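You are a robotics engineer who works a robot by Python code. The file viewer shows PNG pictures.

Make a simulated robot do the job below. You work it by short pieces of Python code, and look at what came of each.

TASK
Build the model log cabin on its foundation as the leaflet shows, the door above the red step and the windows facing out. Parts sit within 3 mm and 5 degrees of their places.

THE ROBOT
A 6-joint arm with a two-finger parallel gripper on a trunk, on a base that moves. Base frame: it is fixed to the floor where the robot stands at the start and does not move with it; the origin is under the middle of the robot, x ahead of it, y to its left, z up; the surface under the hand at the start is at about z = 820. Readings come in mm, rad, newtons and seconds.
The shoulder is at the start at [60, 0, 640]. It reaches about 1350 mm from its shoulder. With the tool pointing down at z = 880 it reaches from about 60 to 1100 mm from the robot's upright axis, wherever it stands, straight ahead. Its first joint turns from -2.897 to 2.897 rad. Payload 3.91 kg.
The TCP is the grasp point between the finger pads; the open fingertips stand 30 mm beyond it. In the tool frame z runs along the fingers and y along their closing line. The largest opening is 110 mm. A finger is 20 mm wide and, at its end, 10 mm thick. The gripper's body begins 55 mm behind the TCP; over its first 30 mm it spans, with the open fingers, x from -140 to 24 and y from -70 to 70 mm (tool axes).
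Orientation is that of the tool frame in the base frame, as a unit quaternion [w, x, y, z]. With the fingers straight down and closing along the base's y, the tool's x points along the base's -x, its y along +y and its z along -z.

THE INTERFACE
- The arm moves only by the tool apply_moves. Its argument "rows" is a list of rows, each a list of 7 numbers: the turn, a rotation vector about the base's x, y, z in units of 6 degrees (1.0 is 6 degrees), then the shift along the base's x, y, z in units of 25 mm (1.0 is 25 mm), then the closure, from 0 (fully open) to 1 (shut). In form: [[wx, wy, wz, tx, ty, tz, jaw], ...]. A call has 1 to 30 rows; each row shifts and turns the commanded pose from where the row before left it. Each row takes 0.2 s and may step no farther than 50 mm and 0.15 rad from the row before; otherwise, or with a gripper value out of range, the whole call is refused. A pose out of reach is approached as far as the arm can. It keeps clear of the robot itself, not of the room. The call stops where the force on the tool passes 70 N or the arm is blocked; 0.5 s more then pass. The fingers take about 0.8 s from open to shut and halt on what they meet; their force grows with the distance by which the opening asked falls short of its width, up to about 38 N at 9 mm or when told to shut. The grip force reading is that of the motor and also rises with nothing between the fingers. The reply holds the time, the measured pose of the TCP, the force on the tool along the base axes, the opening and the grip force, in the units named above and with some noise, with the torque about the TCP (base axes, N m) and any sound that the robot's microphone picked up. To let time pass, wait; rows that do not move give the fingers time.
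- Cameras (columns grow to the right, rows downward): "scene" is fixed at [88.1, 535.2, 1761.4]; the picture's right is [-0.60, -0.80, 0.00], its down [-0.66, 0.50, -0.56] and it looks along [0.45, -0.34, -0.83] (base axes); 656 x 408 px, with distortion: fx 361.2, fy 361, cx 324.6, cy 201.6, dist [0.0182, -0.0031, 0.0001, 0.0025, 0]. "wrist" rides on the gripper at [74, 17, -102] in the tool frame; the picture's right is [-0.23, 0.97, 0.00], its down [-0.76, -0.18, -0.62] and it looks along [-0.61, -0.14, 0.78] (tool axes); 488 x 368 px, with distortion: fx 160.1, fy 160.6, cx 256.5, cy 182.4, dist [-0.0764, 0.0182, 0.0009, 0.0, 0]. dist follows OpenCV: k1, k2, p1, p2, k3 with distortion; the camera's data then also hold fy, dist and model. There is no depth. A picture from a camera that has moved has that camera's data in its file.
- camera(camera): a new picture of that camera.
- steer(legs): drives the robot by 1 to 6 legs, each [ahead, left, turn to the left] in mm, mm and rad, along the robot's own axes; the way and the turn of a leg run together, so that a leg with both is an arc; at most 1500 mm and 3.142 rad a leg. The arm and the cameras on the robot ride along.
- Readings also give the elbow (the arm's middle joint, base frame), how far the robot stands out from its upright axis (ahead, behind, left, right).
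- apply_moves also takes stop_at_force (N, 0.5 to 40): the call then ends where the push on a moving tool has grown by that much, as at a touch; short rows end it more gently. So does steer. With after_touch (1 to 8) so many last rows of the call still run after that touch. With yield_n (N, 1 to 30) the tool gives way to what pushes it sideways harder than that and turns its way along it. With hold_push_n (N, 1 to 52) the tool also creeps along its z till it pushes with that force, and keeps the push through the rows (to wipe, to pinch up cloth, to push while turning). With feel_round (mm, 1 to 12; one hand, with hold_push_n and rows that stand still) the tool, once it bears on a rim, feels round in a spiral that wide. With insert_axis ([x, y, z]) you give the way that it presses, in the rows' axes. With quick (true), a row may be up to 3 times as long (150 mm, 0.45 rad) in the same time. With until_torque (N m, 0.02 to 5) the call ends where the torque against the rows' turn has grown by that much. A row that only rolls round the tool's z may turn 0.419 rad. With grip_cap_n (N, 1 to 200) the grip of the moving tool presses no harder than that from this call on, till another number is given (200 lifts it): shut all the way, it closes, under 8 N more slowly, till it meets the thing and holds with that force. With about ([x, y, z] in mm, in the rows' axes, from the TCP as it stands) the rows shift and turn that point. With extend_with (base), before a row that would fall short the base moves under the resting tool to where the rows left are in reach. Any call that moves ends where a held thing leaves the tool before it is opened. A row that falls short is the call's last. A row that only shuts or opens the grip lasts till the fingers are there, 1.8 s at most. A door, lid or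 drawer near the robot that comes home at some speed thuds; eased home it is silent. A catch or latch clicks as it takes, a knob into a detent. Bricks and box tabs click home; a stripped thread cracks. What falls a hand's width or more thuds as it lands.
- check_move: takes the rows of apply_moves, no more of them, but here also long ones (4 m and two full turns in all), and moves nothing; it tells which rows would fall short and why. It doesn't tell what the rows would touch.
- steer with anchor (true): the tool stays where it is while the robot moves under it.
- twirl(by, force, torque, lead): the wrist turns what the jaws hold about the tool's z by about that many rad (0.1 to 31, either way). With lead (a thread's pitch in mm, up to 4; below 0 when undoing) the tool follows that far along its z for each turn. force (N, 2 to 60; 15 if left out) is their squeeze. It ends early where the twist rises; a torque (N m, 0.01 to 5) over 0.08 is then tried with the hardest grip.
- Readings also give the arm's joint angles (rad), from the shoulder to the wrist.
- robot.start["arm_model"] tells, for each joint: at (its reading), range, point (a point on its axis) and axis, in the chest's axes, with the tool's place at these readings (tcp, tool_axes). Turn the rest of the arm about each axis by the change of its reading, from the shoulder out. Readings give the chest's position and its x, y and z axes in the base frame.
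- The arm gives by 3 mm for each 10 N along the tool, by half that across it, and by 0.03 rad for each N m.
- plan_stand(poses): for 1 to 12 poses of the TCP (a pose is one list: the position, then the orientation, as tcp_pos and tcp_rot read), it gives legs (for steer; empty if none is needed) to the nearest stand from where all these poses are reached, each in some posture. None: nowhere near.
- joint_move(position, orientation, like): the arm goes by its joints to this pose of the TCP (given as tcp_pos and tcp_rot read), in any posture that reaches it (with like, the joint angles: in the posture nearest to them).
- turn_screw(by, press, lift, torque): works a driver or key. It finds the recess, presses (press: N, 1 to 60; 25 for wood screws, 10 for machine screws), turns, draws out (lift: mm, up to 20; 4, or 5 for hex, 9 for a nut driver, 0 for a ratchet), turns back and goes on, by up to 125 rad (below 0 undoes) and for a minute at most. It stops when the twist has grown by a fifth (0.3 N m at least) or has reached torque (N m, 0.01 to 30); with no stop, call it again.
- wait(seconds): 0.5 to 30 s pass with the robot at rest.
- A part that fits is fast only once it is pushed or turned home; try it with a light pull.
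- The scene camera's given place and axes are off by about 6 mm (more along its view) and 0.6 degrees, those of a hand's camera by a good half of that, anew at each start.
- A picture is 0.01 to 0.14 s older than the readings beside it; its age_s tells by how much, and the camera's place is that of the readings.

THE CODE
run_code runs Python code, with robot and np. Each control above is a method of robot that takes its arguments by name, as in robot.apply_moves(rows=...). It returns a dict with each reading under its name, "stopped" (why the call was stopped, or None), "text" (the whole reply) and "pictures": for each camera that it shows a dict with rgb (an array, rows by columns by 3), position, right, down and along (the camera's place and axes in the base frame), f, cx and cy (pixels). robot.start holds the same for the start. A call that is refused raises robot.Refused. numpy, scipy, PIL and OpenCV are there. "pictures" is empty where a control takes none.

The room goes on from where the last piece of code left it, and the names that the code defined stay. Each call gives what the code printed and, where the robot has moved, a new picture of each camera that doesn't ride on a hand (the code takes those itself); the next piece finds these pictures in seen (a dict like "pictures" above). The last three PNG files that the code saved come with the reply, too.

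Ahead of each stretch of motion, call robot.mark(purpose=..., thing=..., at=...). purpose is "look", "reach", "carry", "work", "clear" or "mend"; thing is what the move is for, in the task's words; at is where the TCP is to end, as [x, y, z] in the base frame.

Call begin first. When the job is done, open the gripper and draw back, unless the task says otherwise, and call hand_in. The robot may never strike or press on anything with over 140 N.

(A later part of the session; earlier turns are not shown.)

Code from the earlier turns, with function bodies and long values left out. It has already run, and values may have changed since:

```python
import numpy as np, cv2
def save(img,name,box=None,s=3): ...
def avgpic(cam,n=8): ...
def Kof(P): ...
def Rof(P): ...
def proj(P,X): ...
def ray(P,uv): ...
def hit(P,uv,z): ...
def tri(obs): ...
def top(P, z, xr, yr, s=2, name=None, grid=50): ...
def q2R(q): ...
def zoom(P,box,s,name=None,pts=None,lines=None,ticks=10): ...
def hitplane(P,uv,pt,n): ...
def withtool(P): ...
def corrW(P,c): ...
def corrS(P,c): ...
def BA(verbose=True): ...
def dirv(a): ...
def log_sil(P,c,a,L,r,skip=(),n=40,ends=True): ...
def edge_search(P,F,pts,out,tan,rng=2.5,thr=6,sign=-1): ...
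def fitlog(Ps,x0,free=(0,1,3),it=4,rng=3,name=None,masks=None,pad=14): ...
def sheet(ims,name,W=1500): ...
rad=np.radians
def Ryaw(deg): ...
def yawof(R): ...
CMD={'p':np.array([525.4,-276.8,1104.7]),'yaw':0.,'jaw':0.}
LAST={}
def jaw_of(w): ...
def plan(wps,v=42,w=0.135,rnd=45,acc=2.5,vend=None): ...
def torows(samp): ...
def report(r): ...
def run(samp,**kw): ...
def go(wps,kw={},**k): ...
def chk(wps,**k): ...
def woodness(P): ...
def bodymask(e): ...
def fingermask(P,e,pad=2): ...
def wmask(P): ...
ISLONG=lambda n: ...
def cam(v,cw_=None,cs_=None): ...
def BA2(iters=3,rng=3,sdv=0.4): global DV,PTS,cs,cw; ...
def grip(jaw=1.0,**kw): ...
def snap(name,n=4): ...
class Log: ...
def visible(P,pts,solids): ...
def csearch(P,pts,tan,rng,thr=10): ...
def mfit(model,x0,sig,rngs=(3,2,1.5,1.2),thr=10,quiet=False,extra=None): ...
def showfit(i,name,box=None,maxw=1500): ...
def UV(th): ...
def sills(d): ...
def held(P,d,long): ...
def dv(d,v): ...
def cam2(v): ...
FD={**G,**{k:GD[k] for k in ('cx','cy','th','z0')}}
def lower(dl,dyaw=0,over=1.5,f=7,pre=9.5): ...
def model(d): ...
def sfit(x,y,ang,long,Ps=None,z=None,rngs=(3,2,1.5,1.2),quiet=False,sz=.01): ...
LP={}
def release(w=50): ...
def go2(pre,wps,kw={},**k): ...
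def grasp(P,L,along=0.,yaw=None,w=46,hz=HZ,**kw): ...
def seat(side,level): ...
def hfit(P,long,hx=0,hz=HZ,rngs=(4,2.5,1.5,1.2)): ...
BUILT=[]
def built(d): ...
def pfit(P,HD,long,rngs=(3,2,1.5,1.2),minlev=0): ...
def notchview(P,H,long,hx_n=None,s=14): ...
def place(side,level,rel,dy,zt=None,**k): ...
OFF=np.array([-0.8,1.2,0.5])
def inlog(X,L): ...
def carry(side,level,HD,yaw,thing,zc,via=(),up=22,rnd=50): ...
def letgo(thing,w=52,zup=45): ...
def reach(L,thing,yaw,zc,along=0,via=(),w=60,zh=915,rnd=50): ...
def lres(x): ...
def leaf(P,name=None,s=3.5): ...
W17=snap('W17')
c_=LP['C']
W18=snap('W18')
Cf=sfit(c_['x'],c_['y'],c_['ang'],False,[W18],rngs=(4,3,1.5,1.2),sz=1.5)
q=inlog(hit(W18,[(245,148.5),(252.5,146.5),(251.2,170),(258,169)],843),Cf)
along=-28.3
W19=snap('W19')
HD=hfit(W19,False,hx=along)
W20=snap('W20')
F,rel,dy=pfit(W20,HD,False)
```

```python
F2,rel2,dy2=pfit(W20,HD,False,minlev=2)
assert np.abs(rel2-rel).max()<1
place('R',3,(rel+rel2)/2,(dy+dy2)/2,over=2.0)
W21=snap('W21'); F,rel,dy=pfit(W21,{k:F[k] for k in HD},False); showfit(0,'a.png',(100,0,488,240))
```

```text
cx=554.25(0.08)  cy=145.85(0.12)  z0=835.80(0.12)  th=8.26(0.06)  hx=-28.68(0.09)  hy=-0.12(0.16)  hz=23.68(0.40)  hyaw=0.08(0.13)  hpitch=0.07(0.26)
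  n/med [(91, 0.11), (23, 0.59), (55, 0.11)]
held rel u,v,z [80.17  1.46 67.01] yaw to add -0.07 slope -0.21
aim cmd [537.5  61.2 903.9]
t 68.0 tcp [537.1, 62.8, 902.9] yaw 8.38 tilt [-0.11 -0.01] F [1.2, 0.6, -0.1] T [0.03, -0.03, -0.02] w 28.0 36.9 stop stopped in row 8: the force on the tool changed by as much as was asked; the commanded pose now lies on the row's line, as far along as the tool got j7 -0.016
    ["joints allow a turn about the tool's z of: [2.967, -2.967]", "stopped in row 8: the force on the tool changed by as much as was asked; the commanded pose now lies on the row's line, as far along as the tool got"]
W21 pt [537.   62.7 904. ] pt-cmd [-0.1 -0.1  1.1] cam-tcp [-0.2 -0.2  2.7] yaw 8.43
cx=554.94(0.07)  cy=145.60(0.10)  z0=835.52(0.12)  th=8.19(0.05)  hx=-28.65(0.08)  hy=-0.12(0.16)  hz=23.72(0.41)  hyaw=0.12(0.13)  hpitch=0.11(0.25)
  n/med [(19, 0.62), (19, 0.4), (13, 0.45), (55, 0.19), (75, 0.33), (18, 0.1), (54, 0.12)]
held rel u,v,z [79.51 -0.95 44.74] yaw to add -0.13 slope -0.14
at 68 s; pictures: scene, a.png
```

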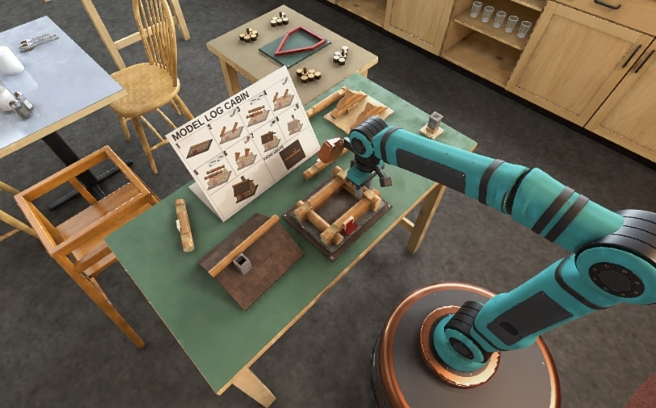

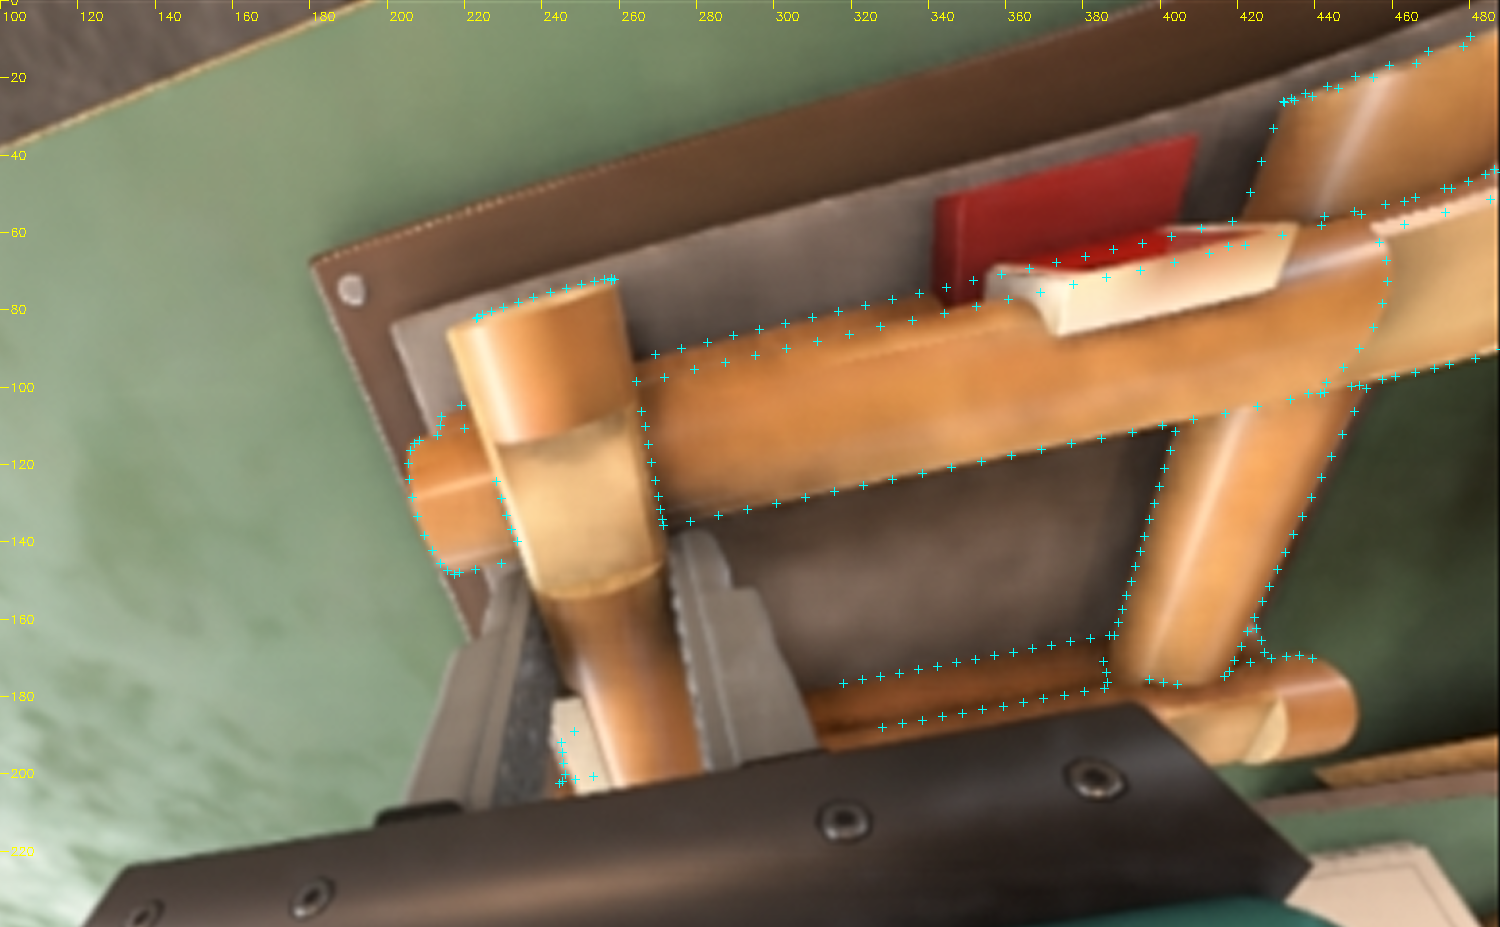

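```python
CMD['p']=np.array([537.5,61.2,902.6]); CMD['yaw']=8.23
def run(samp,**kw):
    samp=np.array(samp,float)
    for i in range(0,len(samp),30):
        part=samp[i:i+30]; prev=np.r_[CMD['p'],CMD['yaw'],CMD['jaw']]; r=robot.apply_moves(rows=torows(part),**kw)
        CMD['p']=part[-1,:3].copy(); CMD['yaw']=part[-1,3]; CMD['jaw']=part[-1,4]
        if r['stopped']:
            al=np.vstack([prev,part]); t=np.linspace(0,len(al)-1,len(al)*40); dn=np.array([np.interp(t,np.arange(len(al)),al[:,j]) for j in range(5)]).T
            k=np.linalg.norm(dn[:,:3]-(np.array(r['tcp_pos'])-OFF+[0,0,.3]),axis=1).argmin()
            CMD['p']=dn[k,:3].copy(); CMD['yaw']=dn[k,3]; CMD['jaw']=dn[k,4]; break
    report(r); return r
letgo('short log with window'); BUILT.append(('R',3))
d_=dict(x=785.5,y=545.0,ang=164.4)
gp=np.array([d_['x'],d_['y'],0])+28.3*dirv(rad(164.4))
chk([[537,62,975],[620,450,975,140],[gp[0],gp[1],975,164.4],[gp[0],gp[1],915,164.4]])
reach(d_,'second short log with window',164.4,975,along=28.3,via=[[620,450,975,140]],rnd=70)
W22=snap('W22'); Df=sfit(d_['x'],d_['y'],d_['ang'],False,[W22],rngs=(4,3,1.5,1.2),sz=1.5)
showfit(0,'a.png',(0,0,488,280)); zoom(W22,(190,20,320,200),6,'b.png')
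```

```text
t 68.7 tcp [536.6, 62.8, 902.8] yaw 8.38 tilt [-0.23 -0.02] F [-0.8, 0.1, 0.1] T [-0.02, -0.05, -0.03] w 51.9 0.0 stop None j7 -0.016
    ['mean force: [0.34, -0.18, -0.11]', "joints allow a turn about the tool's z of: [2.967, -2.967]"]
26 rows: every row is in reach
t 75.1 tcp [758.9, 553.4, 916.2] yaw 164.48 tilt [-0.24 -0.08] F [-0.1, 0.1, -0.8] T [0.0, 0.0, -0.03] w 60.3 0.0 stop None j7 -2.199
    ["joints allow a turn about the tool's z of: [5.061, -0.698]"]
W22 pt [758.2 553.  916.1] pt-cmd [-0.8  1.6  1.1] cam-tcp [-1.4 -0.7  0.2] yaw 164.37
x=784.13(0.09)  y=546.60(0.10)  z=831.14(0.26)  ang=164.66(0.10)  roll=0.00(0.01)
  n/med [(116, 0.11)]
at 75 s; pictures: scene, a.png, b.png
```

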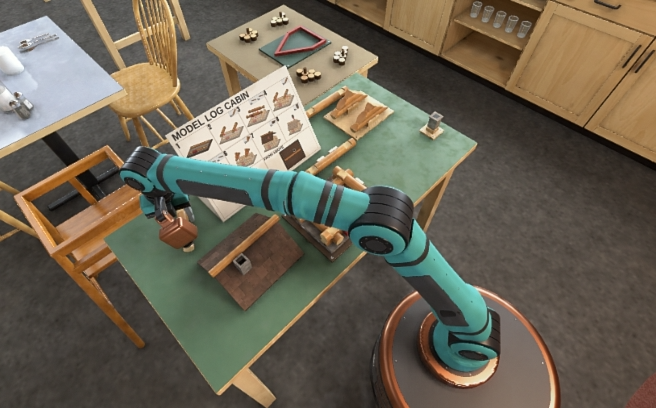

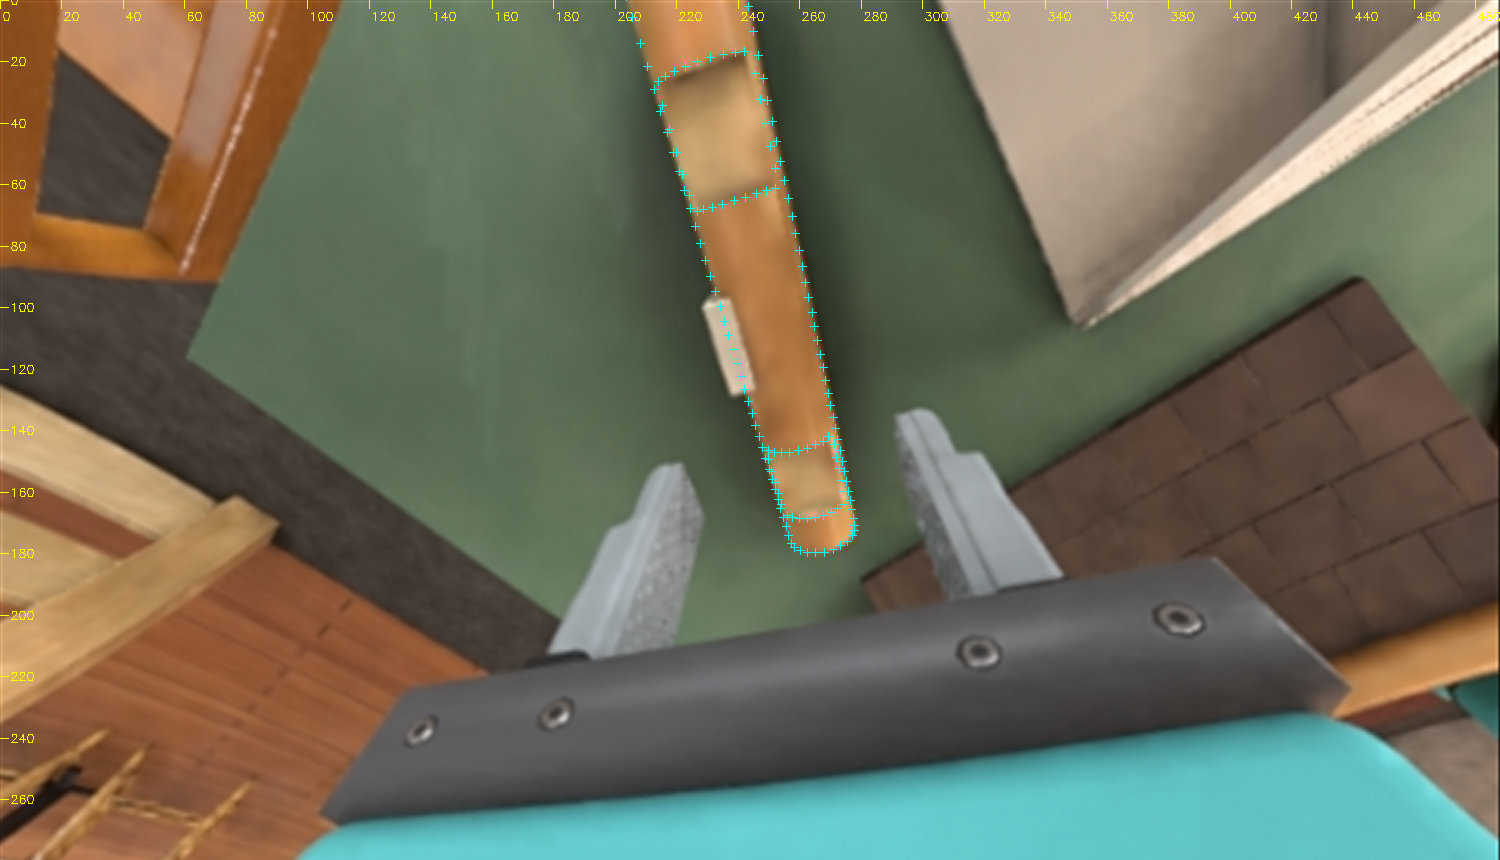

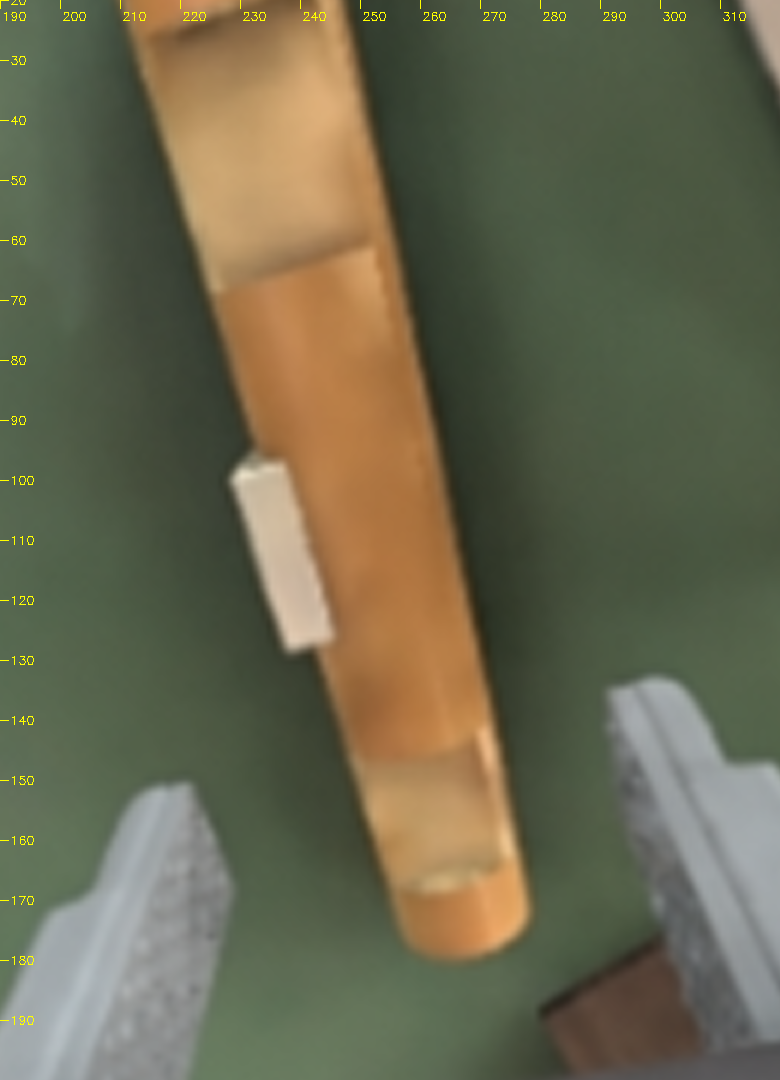

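```python
q=inlog(hit(W22,[(228.3,99.5),(237.5,97),(237.7,129),(245.8,126.3)],842),Df); print(q)
along=28.3
assert max(q[:,0])<along-10-1.5
grasp(W22,Df,along=along,w=50,hz=24.2)
W23=snap('W23'); HD=hfit(W23,False,hx=along); showfit(0,'b.png',(130,0,350,220),800)
assert 26<LAST['width']<29.5
HD['hpitch']=0
chk([[757,554,985],[600,510,985,175],[516,221,985,188.3],[516,221,926,188.3]])
carry('L',3,HD,FD['th']+180,'second short log with window',985,via=[[590,515,985,175]],rnd=60)
W24=snap('W24'); F,rel,dy=pfit(W24,HD,False); showfit(0,'a.png',(0,0,488,280))
F2,rel2,dy2=pfit(W24,HD,False,minlev=2)
```

```text
[[-15.  -18.7  10.9]
 [-14.9  -9.3  10.9]
 [ 15.7 -18.8  10.9]
 [ 15.   -9.4  10.9]]
grasp dl [ -1.4   1.  -60.7] 0.29
t 76.9 tcp [756.0, 554.7, 855.2] yaw 165.05 tilt [-0.1   0.13] F [0.9, 0.8, 1.4] T [0.03, -0.05, 0.03] w 28.3 38.1 stop None j7 -2.208
    ['mean force: [0.18, 0.08, 0.12]', "joints allow a turn about the tool's z of: [5.061, -0.698]"]
W23 pt [756.4 554.9 855.7] pt-cmd [-1.3  2.4  1.4] cam-tcp [0.8 0.3 1.5] yaw 164.99
hx=29.71(0.10)  hy=0.08(0.09)  hz=23.20(0.33)  hyaw=0.34(0.12)  hpitch=0.21(0.39)
  n/med [(62, 0.17)]
17 rows: every row is in reach
t 80.7 tcp [513.5, 221.6, 927.7] yaw -171.85 tilt [-0.1  -0.24] F [0.0, 0.4, -1.1] T [-0.03, 0.04, 0.03] w 28.3 37.4 stop None j7 -2.826
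    ["joints allow a turn about the tool's z of: [5.76, -0.175]"]
W24 pt [513.1 221.1 928.3] pt-cmd [-1.5  1.7  2.9] cam-tcp [-0.8 -1.   1.6] yaw -171.85
cx=553.71(0.07)  cy=144.77(0.10)  z0=836.23(0.11)  th=8.04(0.05)  hx=29.72(0.10)  hy=0.07(0.10)  hz=23.39(0.31)  hyaw=0.44(0.11)  hpitch=0.06(0.35)
  n/med [(17, 0.39), (24, 0.83), (23, 0.89), (17, 0.77), (48, 0.1), (39, 0.09), (66, 0.39), (52, 0.17)]
held rel u,v,z [-81.15   0.14  68.56] yaw to add 0.33 slope 0.08
cx=553.57(0.07)  cy=144.93(0.10)  z0=836.28(0.11)  th=8.01(0.05)  hx=29.72(0.10)  hy=0.07(0.10)  hz=23.39(0.31)  hyaw=0.44(0.11)  hpitch=0.06(0.35)
  n/med [(48, 0.2), (42, 0.13), (64, 0.3), (52, 0.17)]
held rel u,v,z [-80.97   0.21  68.52] yaw to add 0.3 slope 0.08
at 81 s; pictures: scene, b.png, a.png
```

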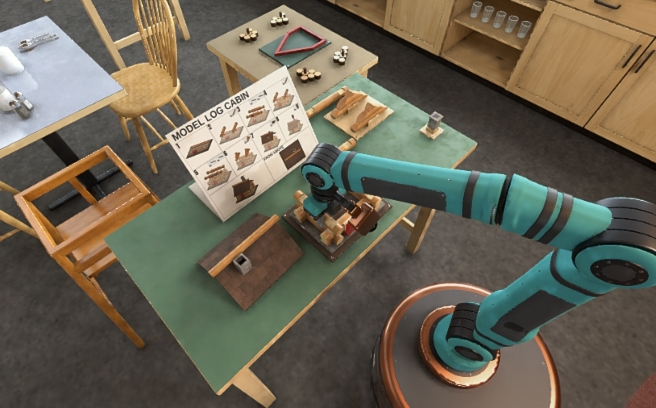

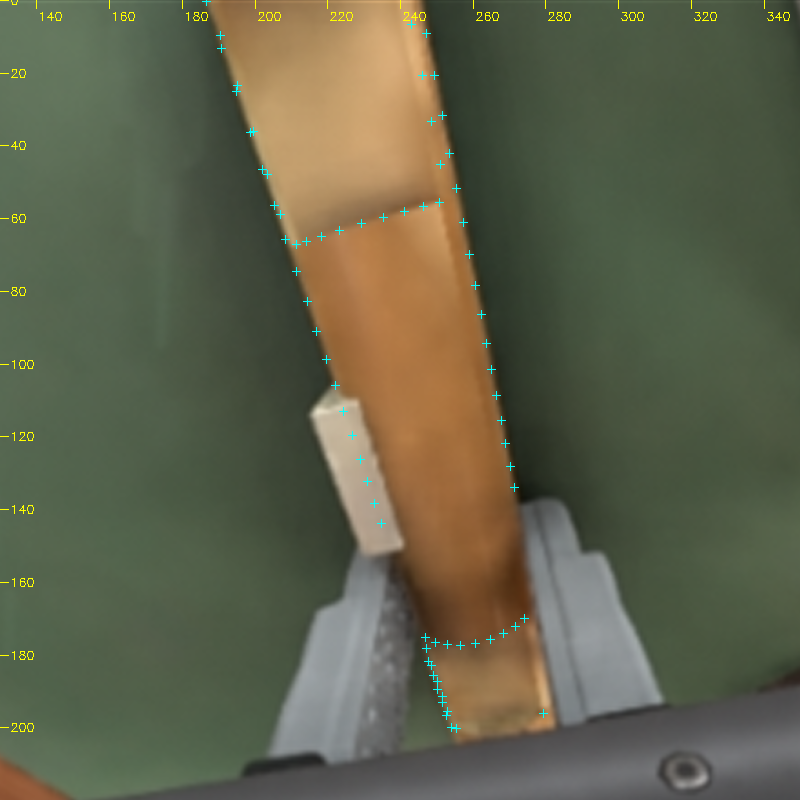

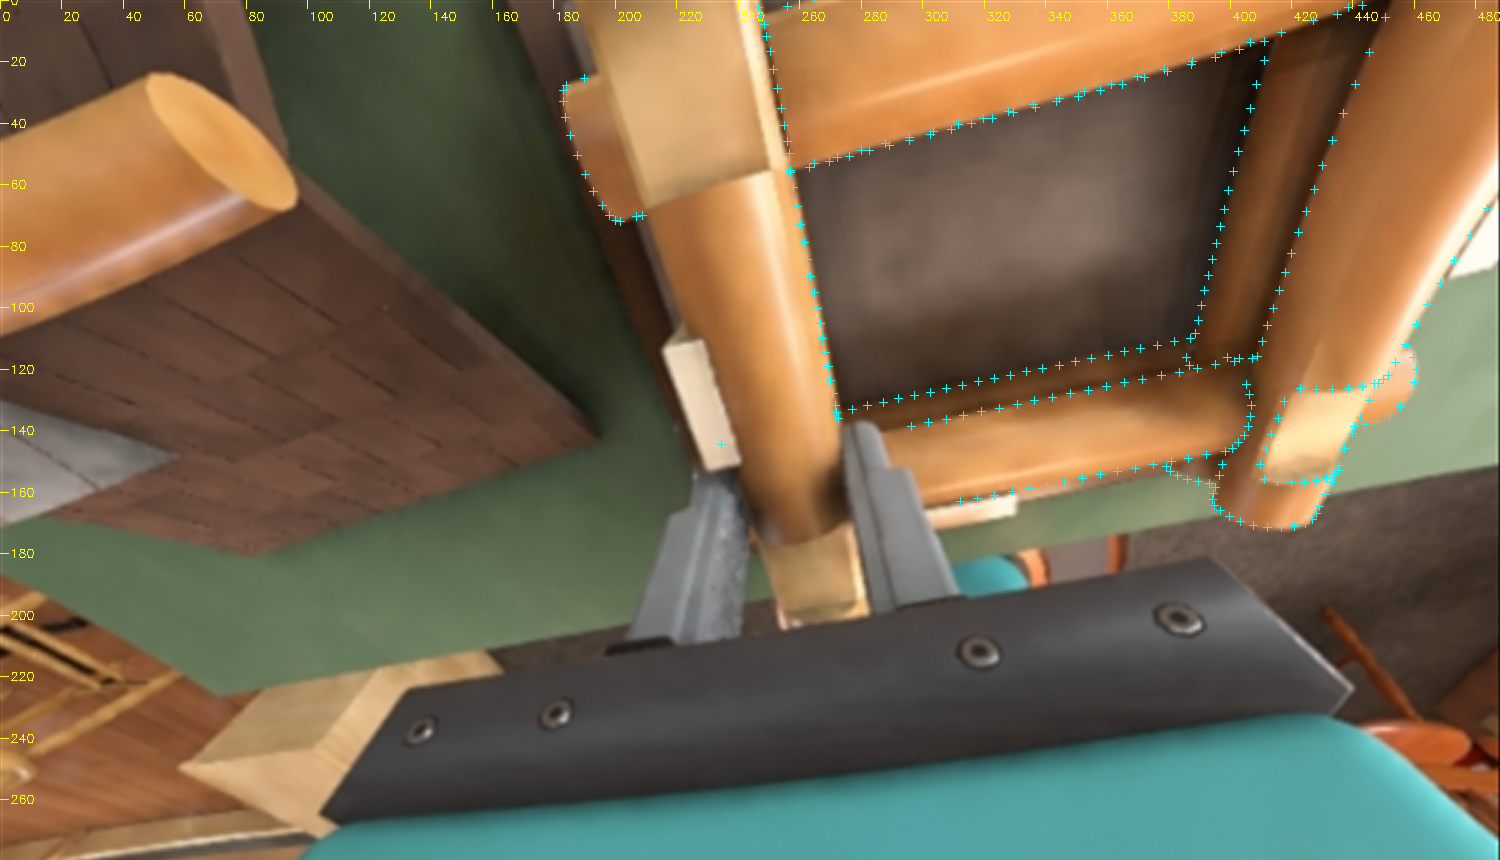

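```python
place('L',3,rel2+[0.1,0,0],dy2,over=1.5)
W25=snap('W25'); F,rel,dy=pfit(W25,{k:F[k] for k in HD},False,minlev=2); showfit(0,'a.png',(100,0,488,240))
```

```text
aim cmd [514.6 218.5 901.9]
t 82.6 tcp [514.0, 220.4, 903.8] yaw -171.28 tilt [-0.22 -0.13] F [-1.1, 0.1, 4.5] T [0.02, 0.0, -0.02] w 28.3 38.4 stop None j7 -2.838
    ["joints allow a turn about the tool's z of: [5.76, -0.175]"]
W25 pt [513.7 219.9 903.9] pt-cmd [-0.8  1.4  3.5] cam-tcp [-0.5 -1.   0.7] yaw -171.3
cx=553.30(0.07)  cy=145.69(0.07)  z0=835.75(0.09)  th=7.98(0.05)  hx=29.75(0.10)  hy=0.05(0.09)  hz=23.26(0.30)  hyaw=0.41(0.11)  hpitch=0.23(0.34)
  n/med [(47, 0.19), (46, 0.2), (34, 0.26), (60, 0.21)]
held rel u,v,z [-79.26   0.77  44.8 ] yaw to add -0.32 slope -0.04
at 83 s; pictures: scene, a.png
```

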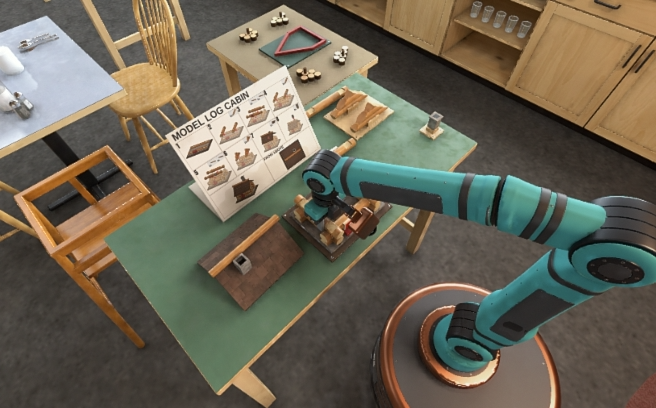

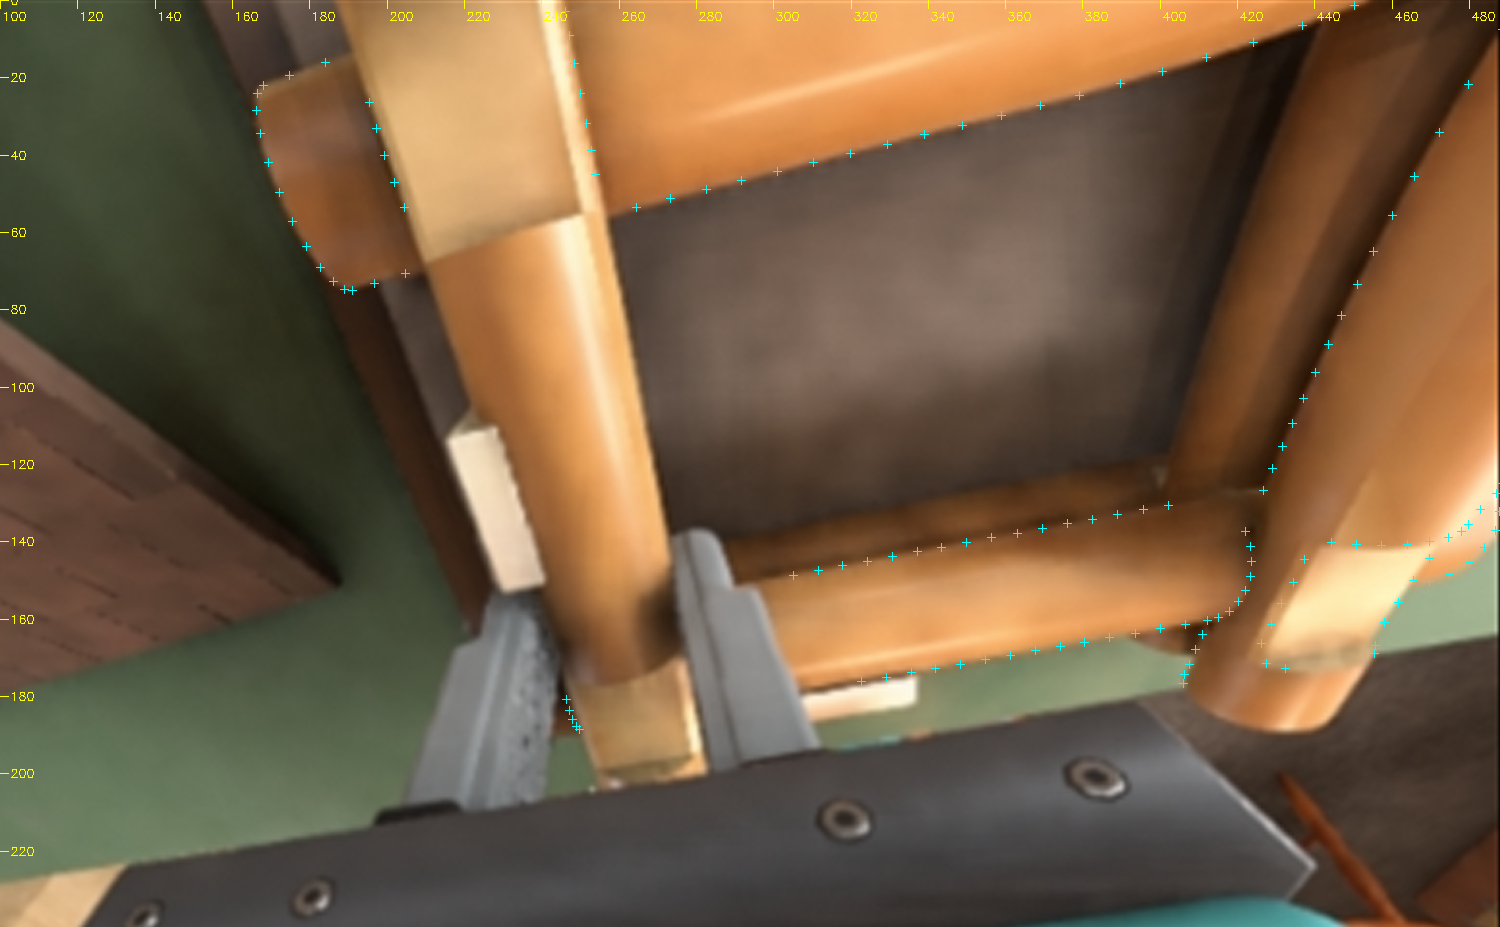

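```python
letgo('second short log with window'); BUILT.append(('L',3))
f_=sfit(733,39,96.9,True,[cam2('W16'),cam2('W17'),cam2('W12')],rngs=(5,3,2,1.2),sz=1)
print(inlog(hit(cam2('W16'),[(77,41.5),(105.5,83)],843),f_)); print(inlog(hit(cam2('W12'),[(453.5,160.5),(440,180),(433.5,193.5)],843),f_))
reach(f_,'long log with door top and window',f_['ang'],965,along=0,w=58)
W26=snap('W26'); Ff=sfit(f_['x'],f_['y'],f_['ang'],True,[W26],rngs=(4,3,1.5,1.2),sz=1.5)
showfit(0,'a.png',(0,0,488,300)); zoom(W26,(190,60,320,210),7,'b.png'); leaf(W26,'c.png',3)
```

```text
t 84.0 tcp [514.5, 218.9, 903.8] yaw -171.28 tilt [-0.21 -0.25] F [0.3, 0.6, -0.2] T [-0.03, -0.01, 0.0] w 52.4 0.0 stop None j7 -2.84
    ['mean force: [-0.12, 0.4, 0.15]', "joints allow a turn about the tool's z of: [5.76, -0.175]"]
x=731.92(0.26)  y=38.87(0.09)  z=833.96(0.22)  ang=97.50(0.17)  roll=-0.00(0.01)
  n/med [(63, 0.3), (54, 0.4), (48, 0.45)]
[[ 14.8 -20.2   9. ]
 [ 44.2 -20.7   9. ]]
[[ 41.6 -23.5   9. ]
 [  9.8 -22.2   9. ]
 [-17.1 -25.5   9. ]]
t 88.4 tcp [732.0, 38.9, 915.1] yaw 97.54 tilt [ 0.01 -0.16] F [-0.1, 0.1, 0.4] T [0.01, -0.02, -0.05] w 57.8 0.2 stop None j7 -1.646
    ["joints allow a turn about the tool's z of: [4.538, -1.222]"]
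W26 pt [730.8  39.3 915.5] pt-cmd [-1.9  1.6  0.5] cam-tcp [-2.4  0.8  1.2] yaw 97.59
x=732.53(0.11)  y=40.66(0.10)  z=831.19(0.33)  ang=96.87(0.09)  roll=0.00(0.01)
  n/med [(101, 0.13)]
at 88 s; pictures: scene, a.png, b.png, c.png
```

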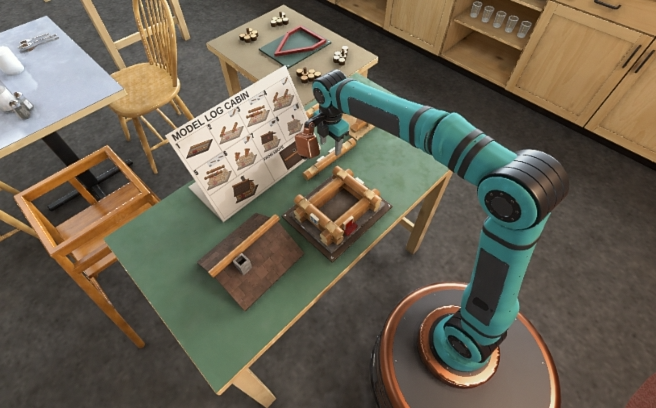

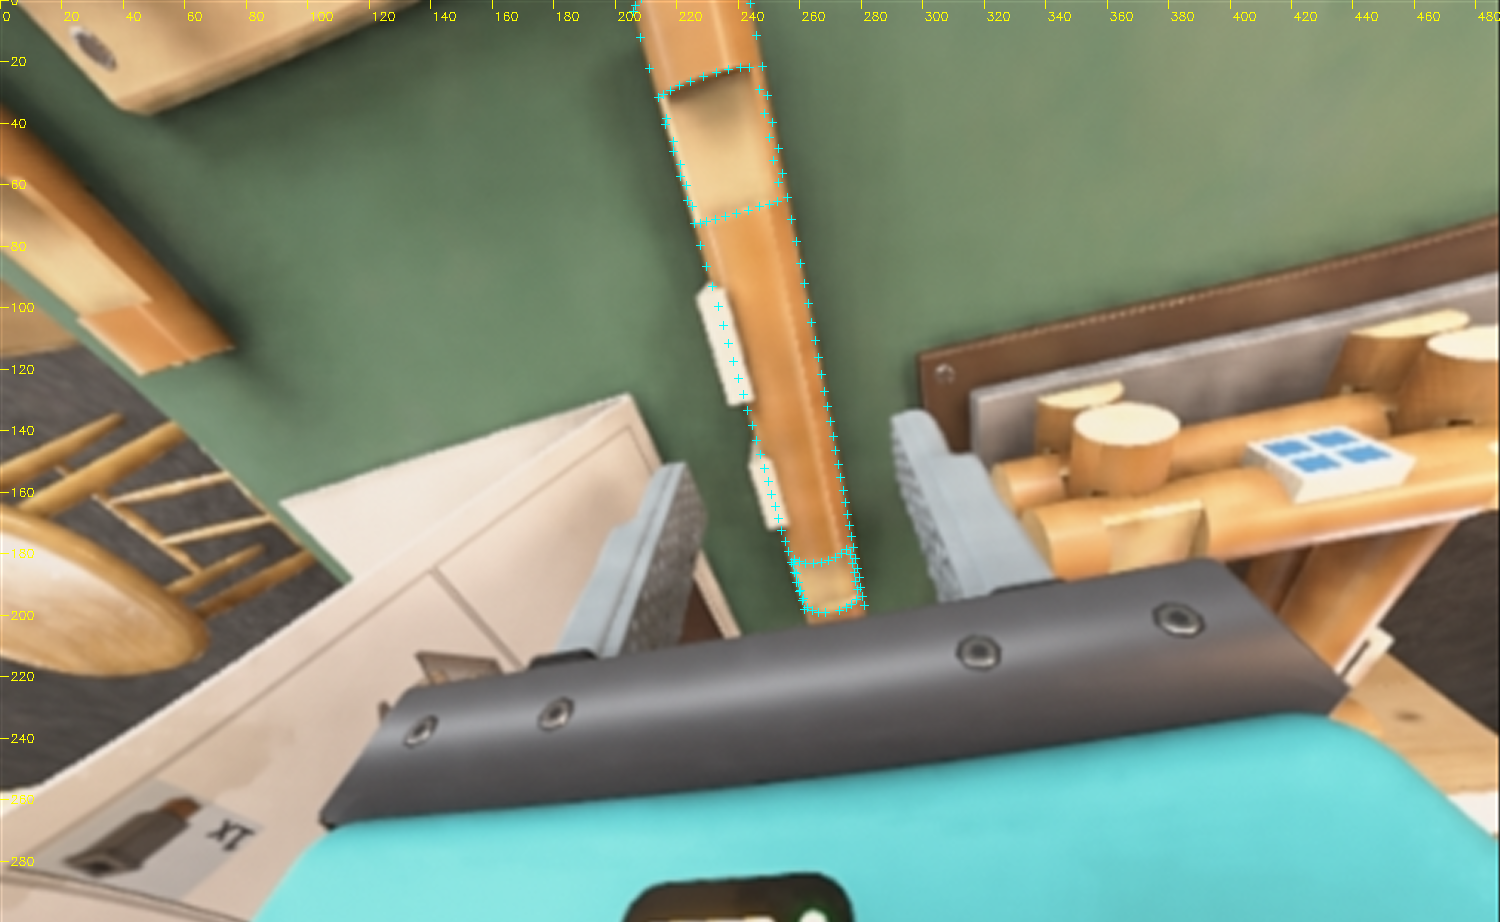

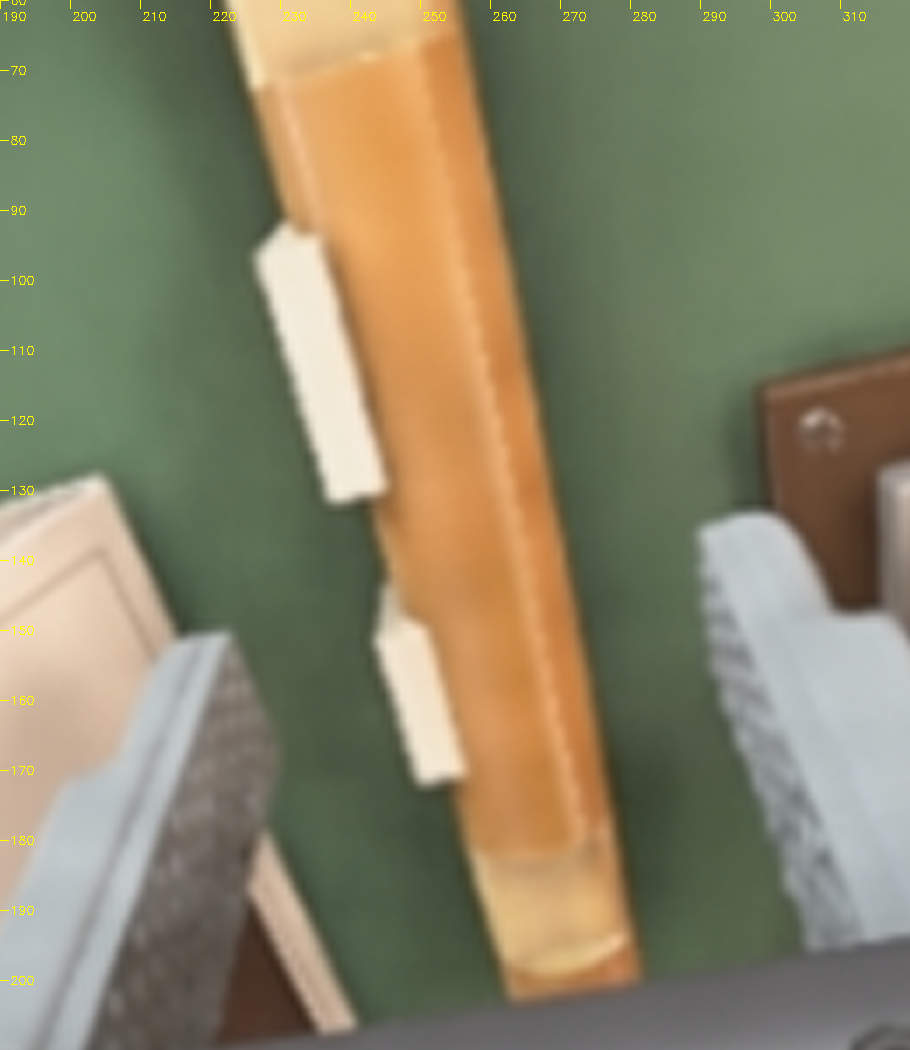

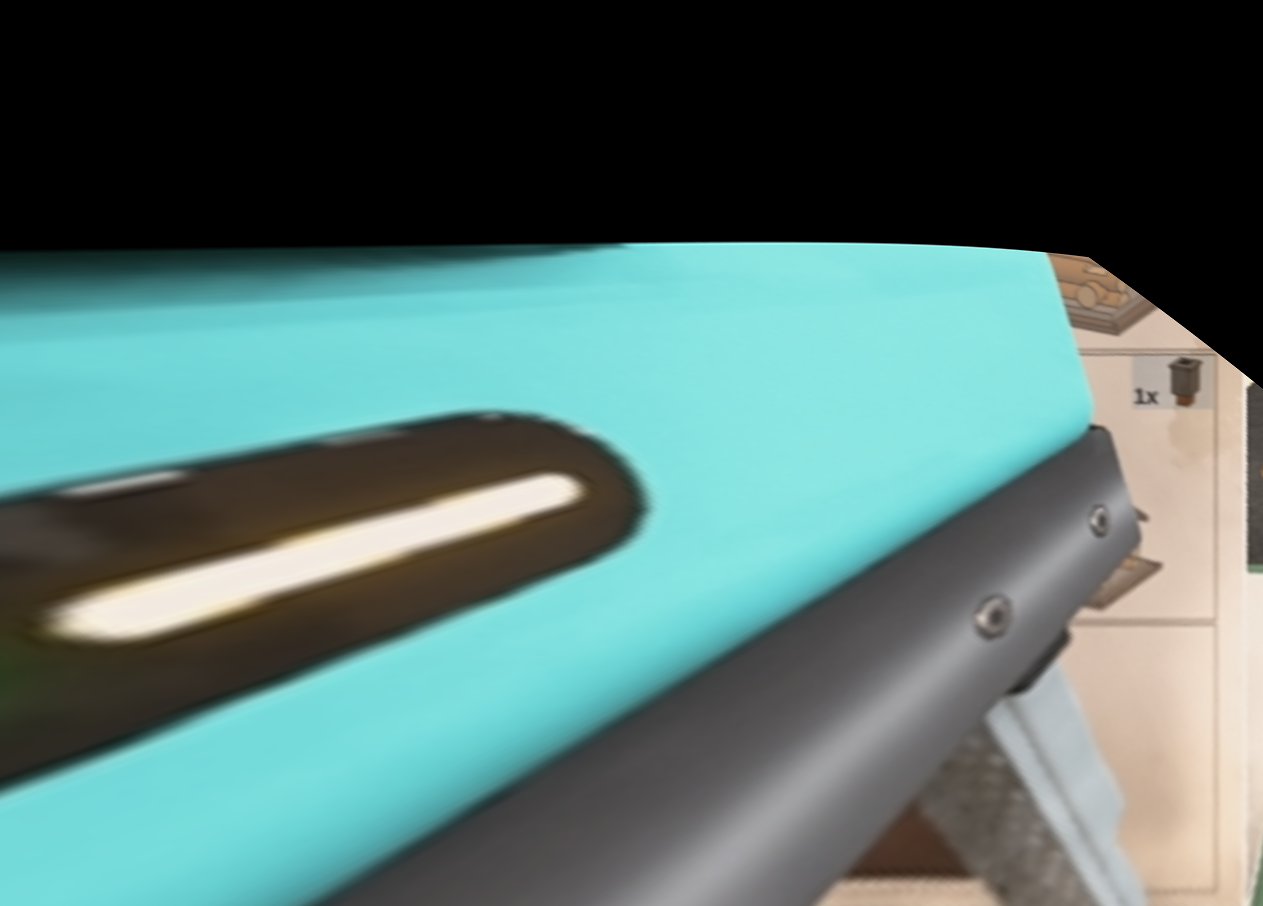

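```python
q=inlog(hit(W26,[(226.3,96.3),(236,93.3),(236.8,132),(245.3,130)],Ff['z']+13.3),Ff); print(q)
q2=inlog(hit(W26,[(243.5,150.8),(251,149.3),(249.6,172.4),(256.5,170.7)],Ff['z']+11),Ff); print(q2)
along=(q[2:,0].mean()+q2[:2,0].mean())/2; print(along)
t=np.array([Ff['x'],Ff['y'],Ff['z']+24])+along*dirv(rad(Ff['ang'])); dl=t-W26['pt']; dy=Ff['ang']-yawof(W26['Rt']); e=CMD['p']+dl; print(dl,dy)
go([[e[0],e[1],e[2]+22,CMD['yaw']+dy,jaw_of(54)],[e[0],e[1],e[2],CMD['yaw']+dy,jaw_of(50)]],v=25,rnd=12)
W27=snap('W27'); Ff2=sfit(Ff['x'],Ff['y'],Ff['ang'],True,[W27],z=Ff['z'],rngs=(4,3,1.5,1.2),sz=.7)
print('tcp in log frame',inlog(W27['pt'],Ff2)); showfit(0,'a.png',(150,0,330,215),900)
```

```text
[[-46.3 -18.6  13.3]
 [-46.7  -8.8  13.3]
 [-10.1 -19.   13.3]
 [-10.1  -9.5  13.3]]
[[ 14.4 -18.5  11. ]
 [ 14.5  -9.4  11. ]
 [ 45.9 -19.1  11. ]
 [ 45.3  -9.8  11. ]]
2.175
[  1.48863706   3.52477611 -60.27468358] -0.7145485976899977
t 90.1 tcp [731.9, 43.0, 855.8] yaw 96.97 tilt [-0.24 -0.1 ] F [-0.5, -0.2, -1.3] T [-0.04, 0.02, 0.02] w 50.4 0.0 stop None j7 -1.627
    ["joints allow a turn about the tool's z of: [4.538, -1.396]"]
W27 pt [732.2  43.6 855.1] pt-cmd [-2.   2.4  0.4] cam-tcp [ 0.6  1.2 -0.9] yaw 96.96
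x=732.30(0.13)  y=40.56(0.11)  z=831.55(0.52)  ang=97.00(0.13)  roll=0.00(0.01)
  n/med [(48, 0.1)]
tcp in log frame [[ 3.  -0.2 23.6]]
at 90 s; pictures: scene, a.png
```

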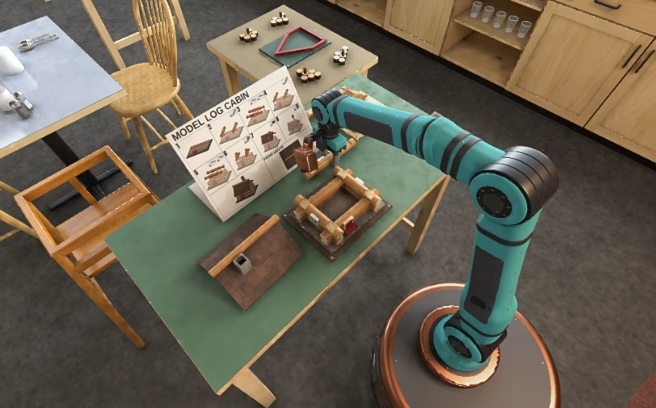

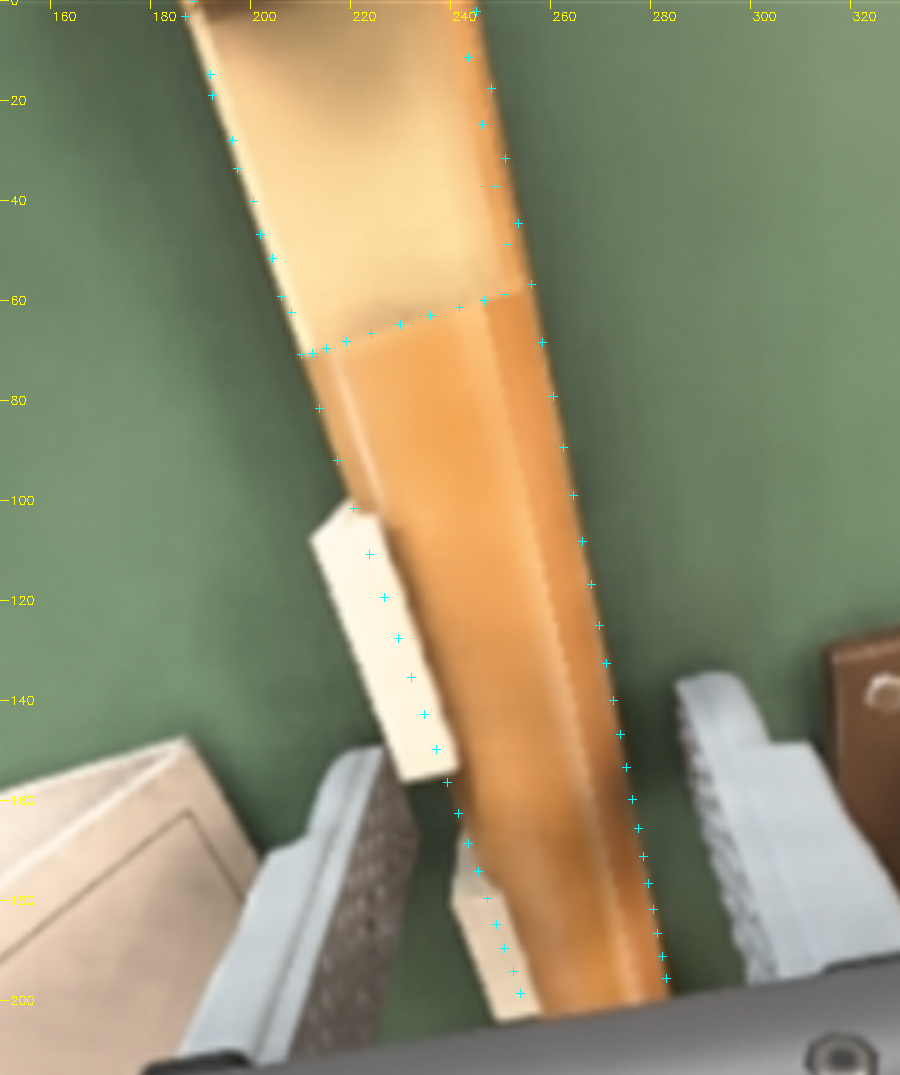

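```python
grip()
W28=snap('W28'); HD=hfit(W28,True,hx=3); showfit(0,'b.png',(130,0,350,220),800)
assert 26<LAST['width']<29.5
HD['hpitch']=0
carry('F',4,HD,FD['th']-90,'long log with door top and window',975,rnd=45)
W29=snap('W29'); F,rel,dy=pfit(W29,HD,True); showfit(0,'a.png',(0,0,488,280))
F2,rel2,dy2=pfit(W29,HD,True,minlev=3)
```

```text
t 90.7 tcp [732.3, 42.7, 856.2] yaw 96.97 tilt [-0.24 -0.1 ] F [-0.3, 0.0, 1.1] T [0.04, 0.02, 0.0] w 28.4 38.2 stop None j7 -1.628
    ['mean force: [-0.37, 0.27, 0.24]', "joints allow a turn about the tool's z of: [4.538, -1.396]"]
W28 pt [732.3  42.1 855.9] pt-cmd [-1.9  0.9  1.2] cam-tcp [ 0.  -1.3 -0.1] yaw 96.99
hx=2.95(0.16)  hy=0.01(0.19)  hz=23.04(0.95)  hyaw=0.03(0.18)  hpitch=0.24(0.58)
  n/med [(35, 0.2)]
t 96.9 tcp [501.1, 133.3, 940.4] yaw -81.24 tilt [-0.25  0.06] F [-1.3, 0.0, -0.6] T [-0.02, 0.01, -0.02] w 28.4 37.8 stop None j7 1.712
    ["joints allow a turn about the tool's z of: [1.222, -4.712]"]
W29 pt [501.7 133.6 941. ] pt-cmd [0.1 0.1 0.8] cam-tcp [1.3 0.7 1.7] yaw -81.26
cx=555.16(0.11)  cy=143.46(0.06)  z0=834.58(0.19)  th=8.14(0.05)  hx=2.95(0.12)  hy=0.04(0.14)  hz=22.75(0.59)  hyaw=-0.01(0.14)  hpitch=0.20(0.42)
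  n/med [(9, 0.29), (22, 0.52), (16, 0.38), (20, 0.1), (5, 0.19), (60, 0.47), (28, 0.77), (62, 0.31), (34, 0.14)]
held rel u,v,z [ -0.81 -54.32  83.68] yaw to add -0.6 slope -0.23
cx=553.77(0.13)  cy=145.03(0.16)  z0=835.61(0.32)  th=7.67(0.08)  hx=2.95(0.12)  hy=0.04(0.14)  hz=22.75(0.59)  hyaw=-0.01(0.14)  hpitch=0.20(0.42)
  n/med [(29, 0.31), (25, 0.26), (34, 0.14)]
held rel u,v,z [  1.38 -53.15  82.64] yaw to add -1.08 slope -0.23
at 97 s; pictures: scene, b.png, a.png
```

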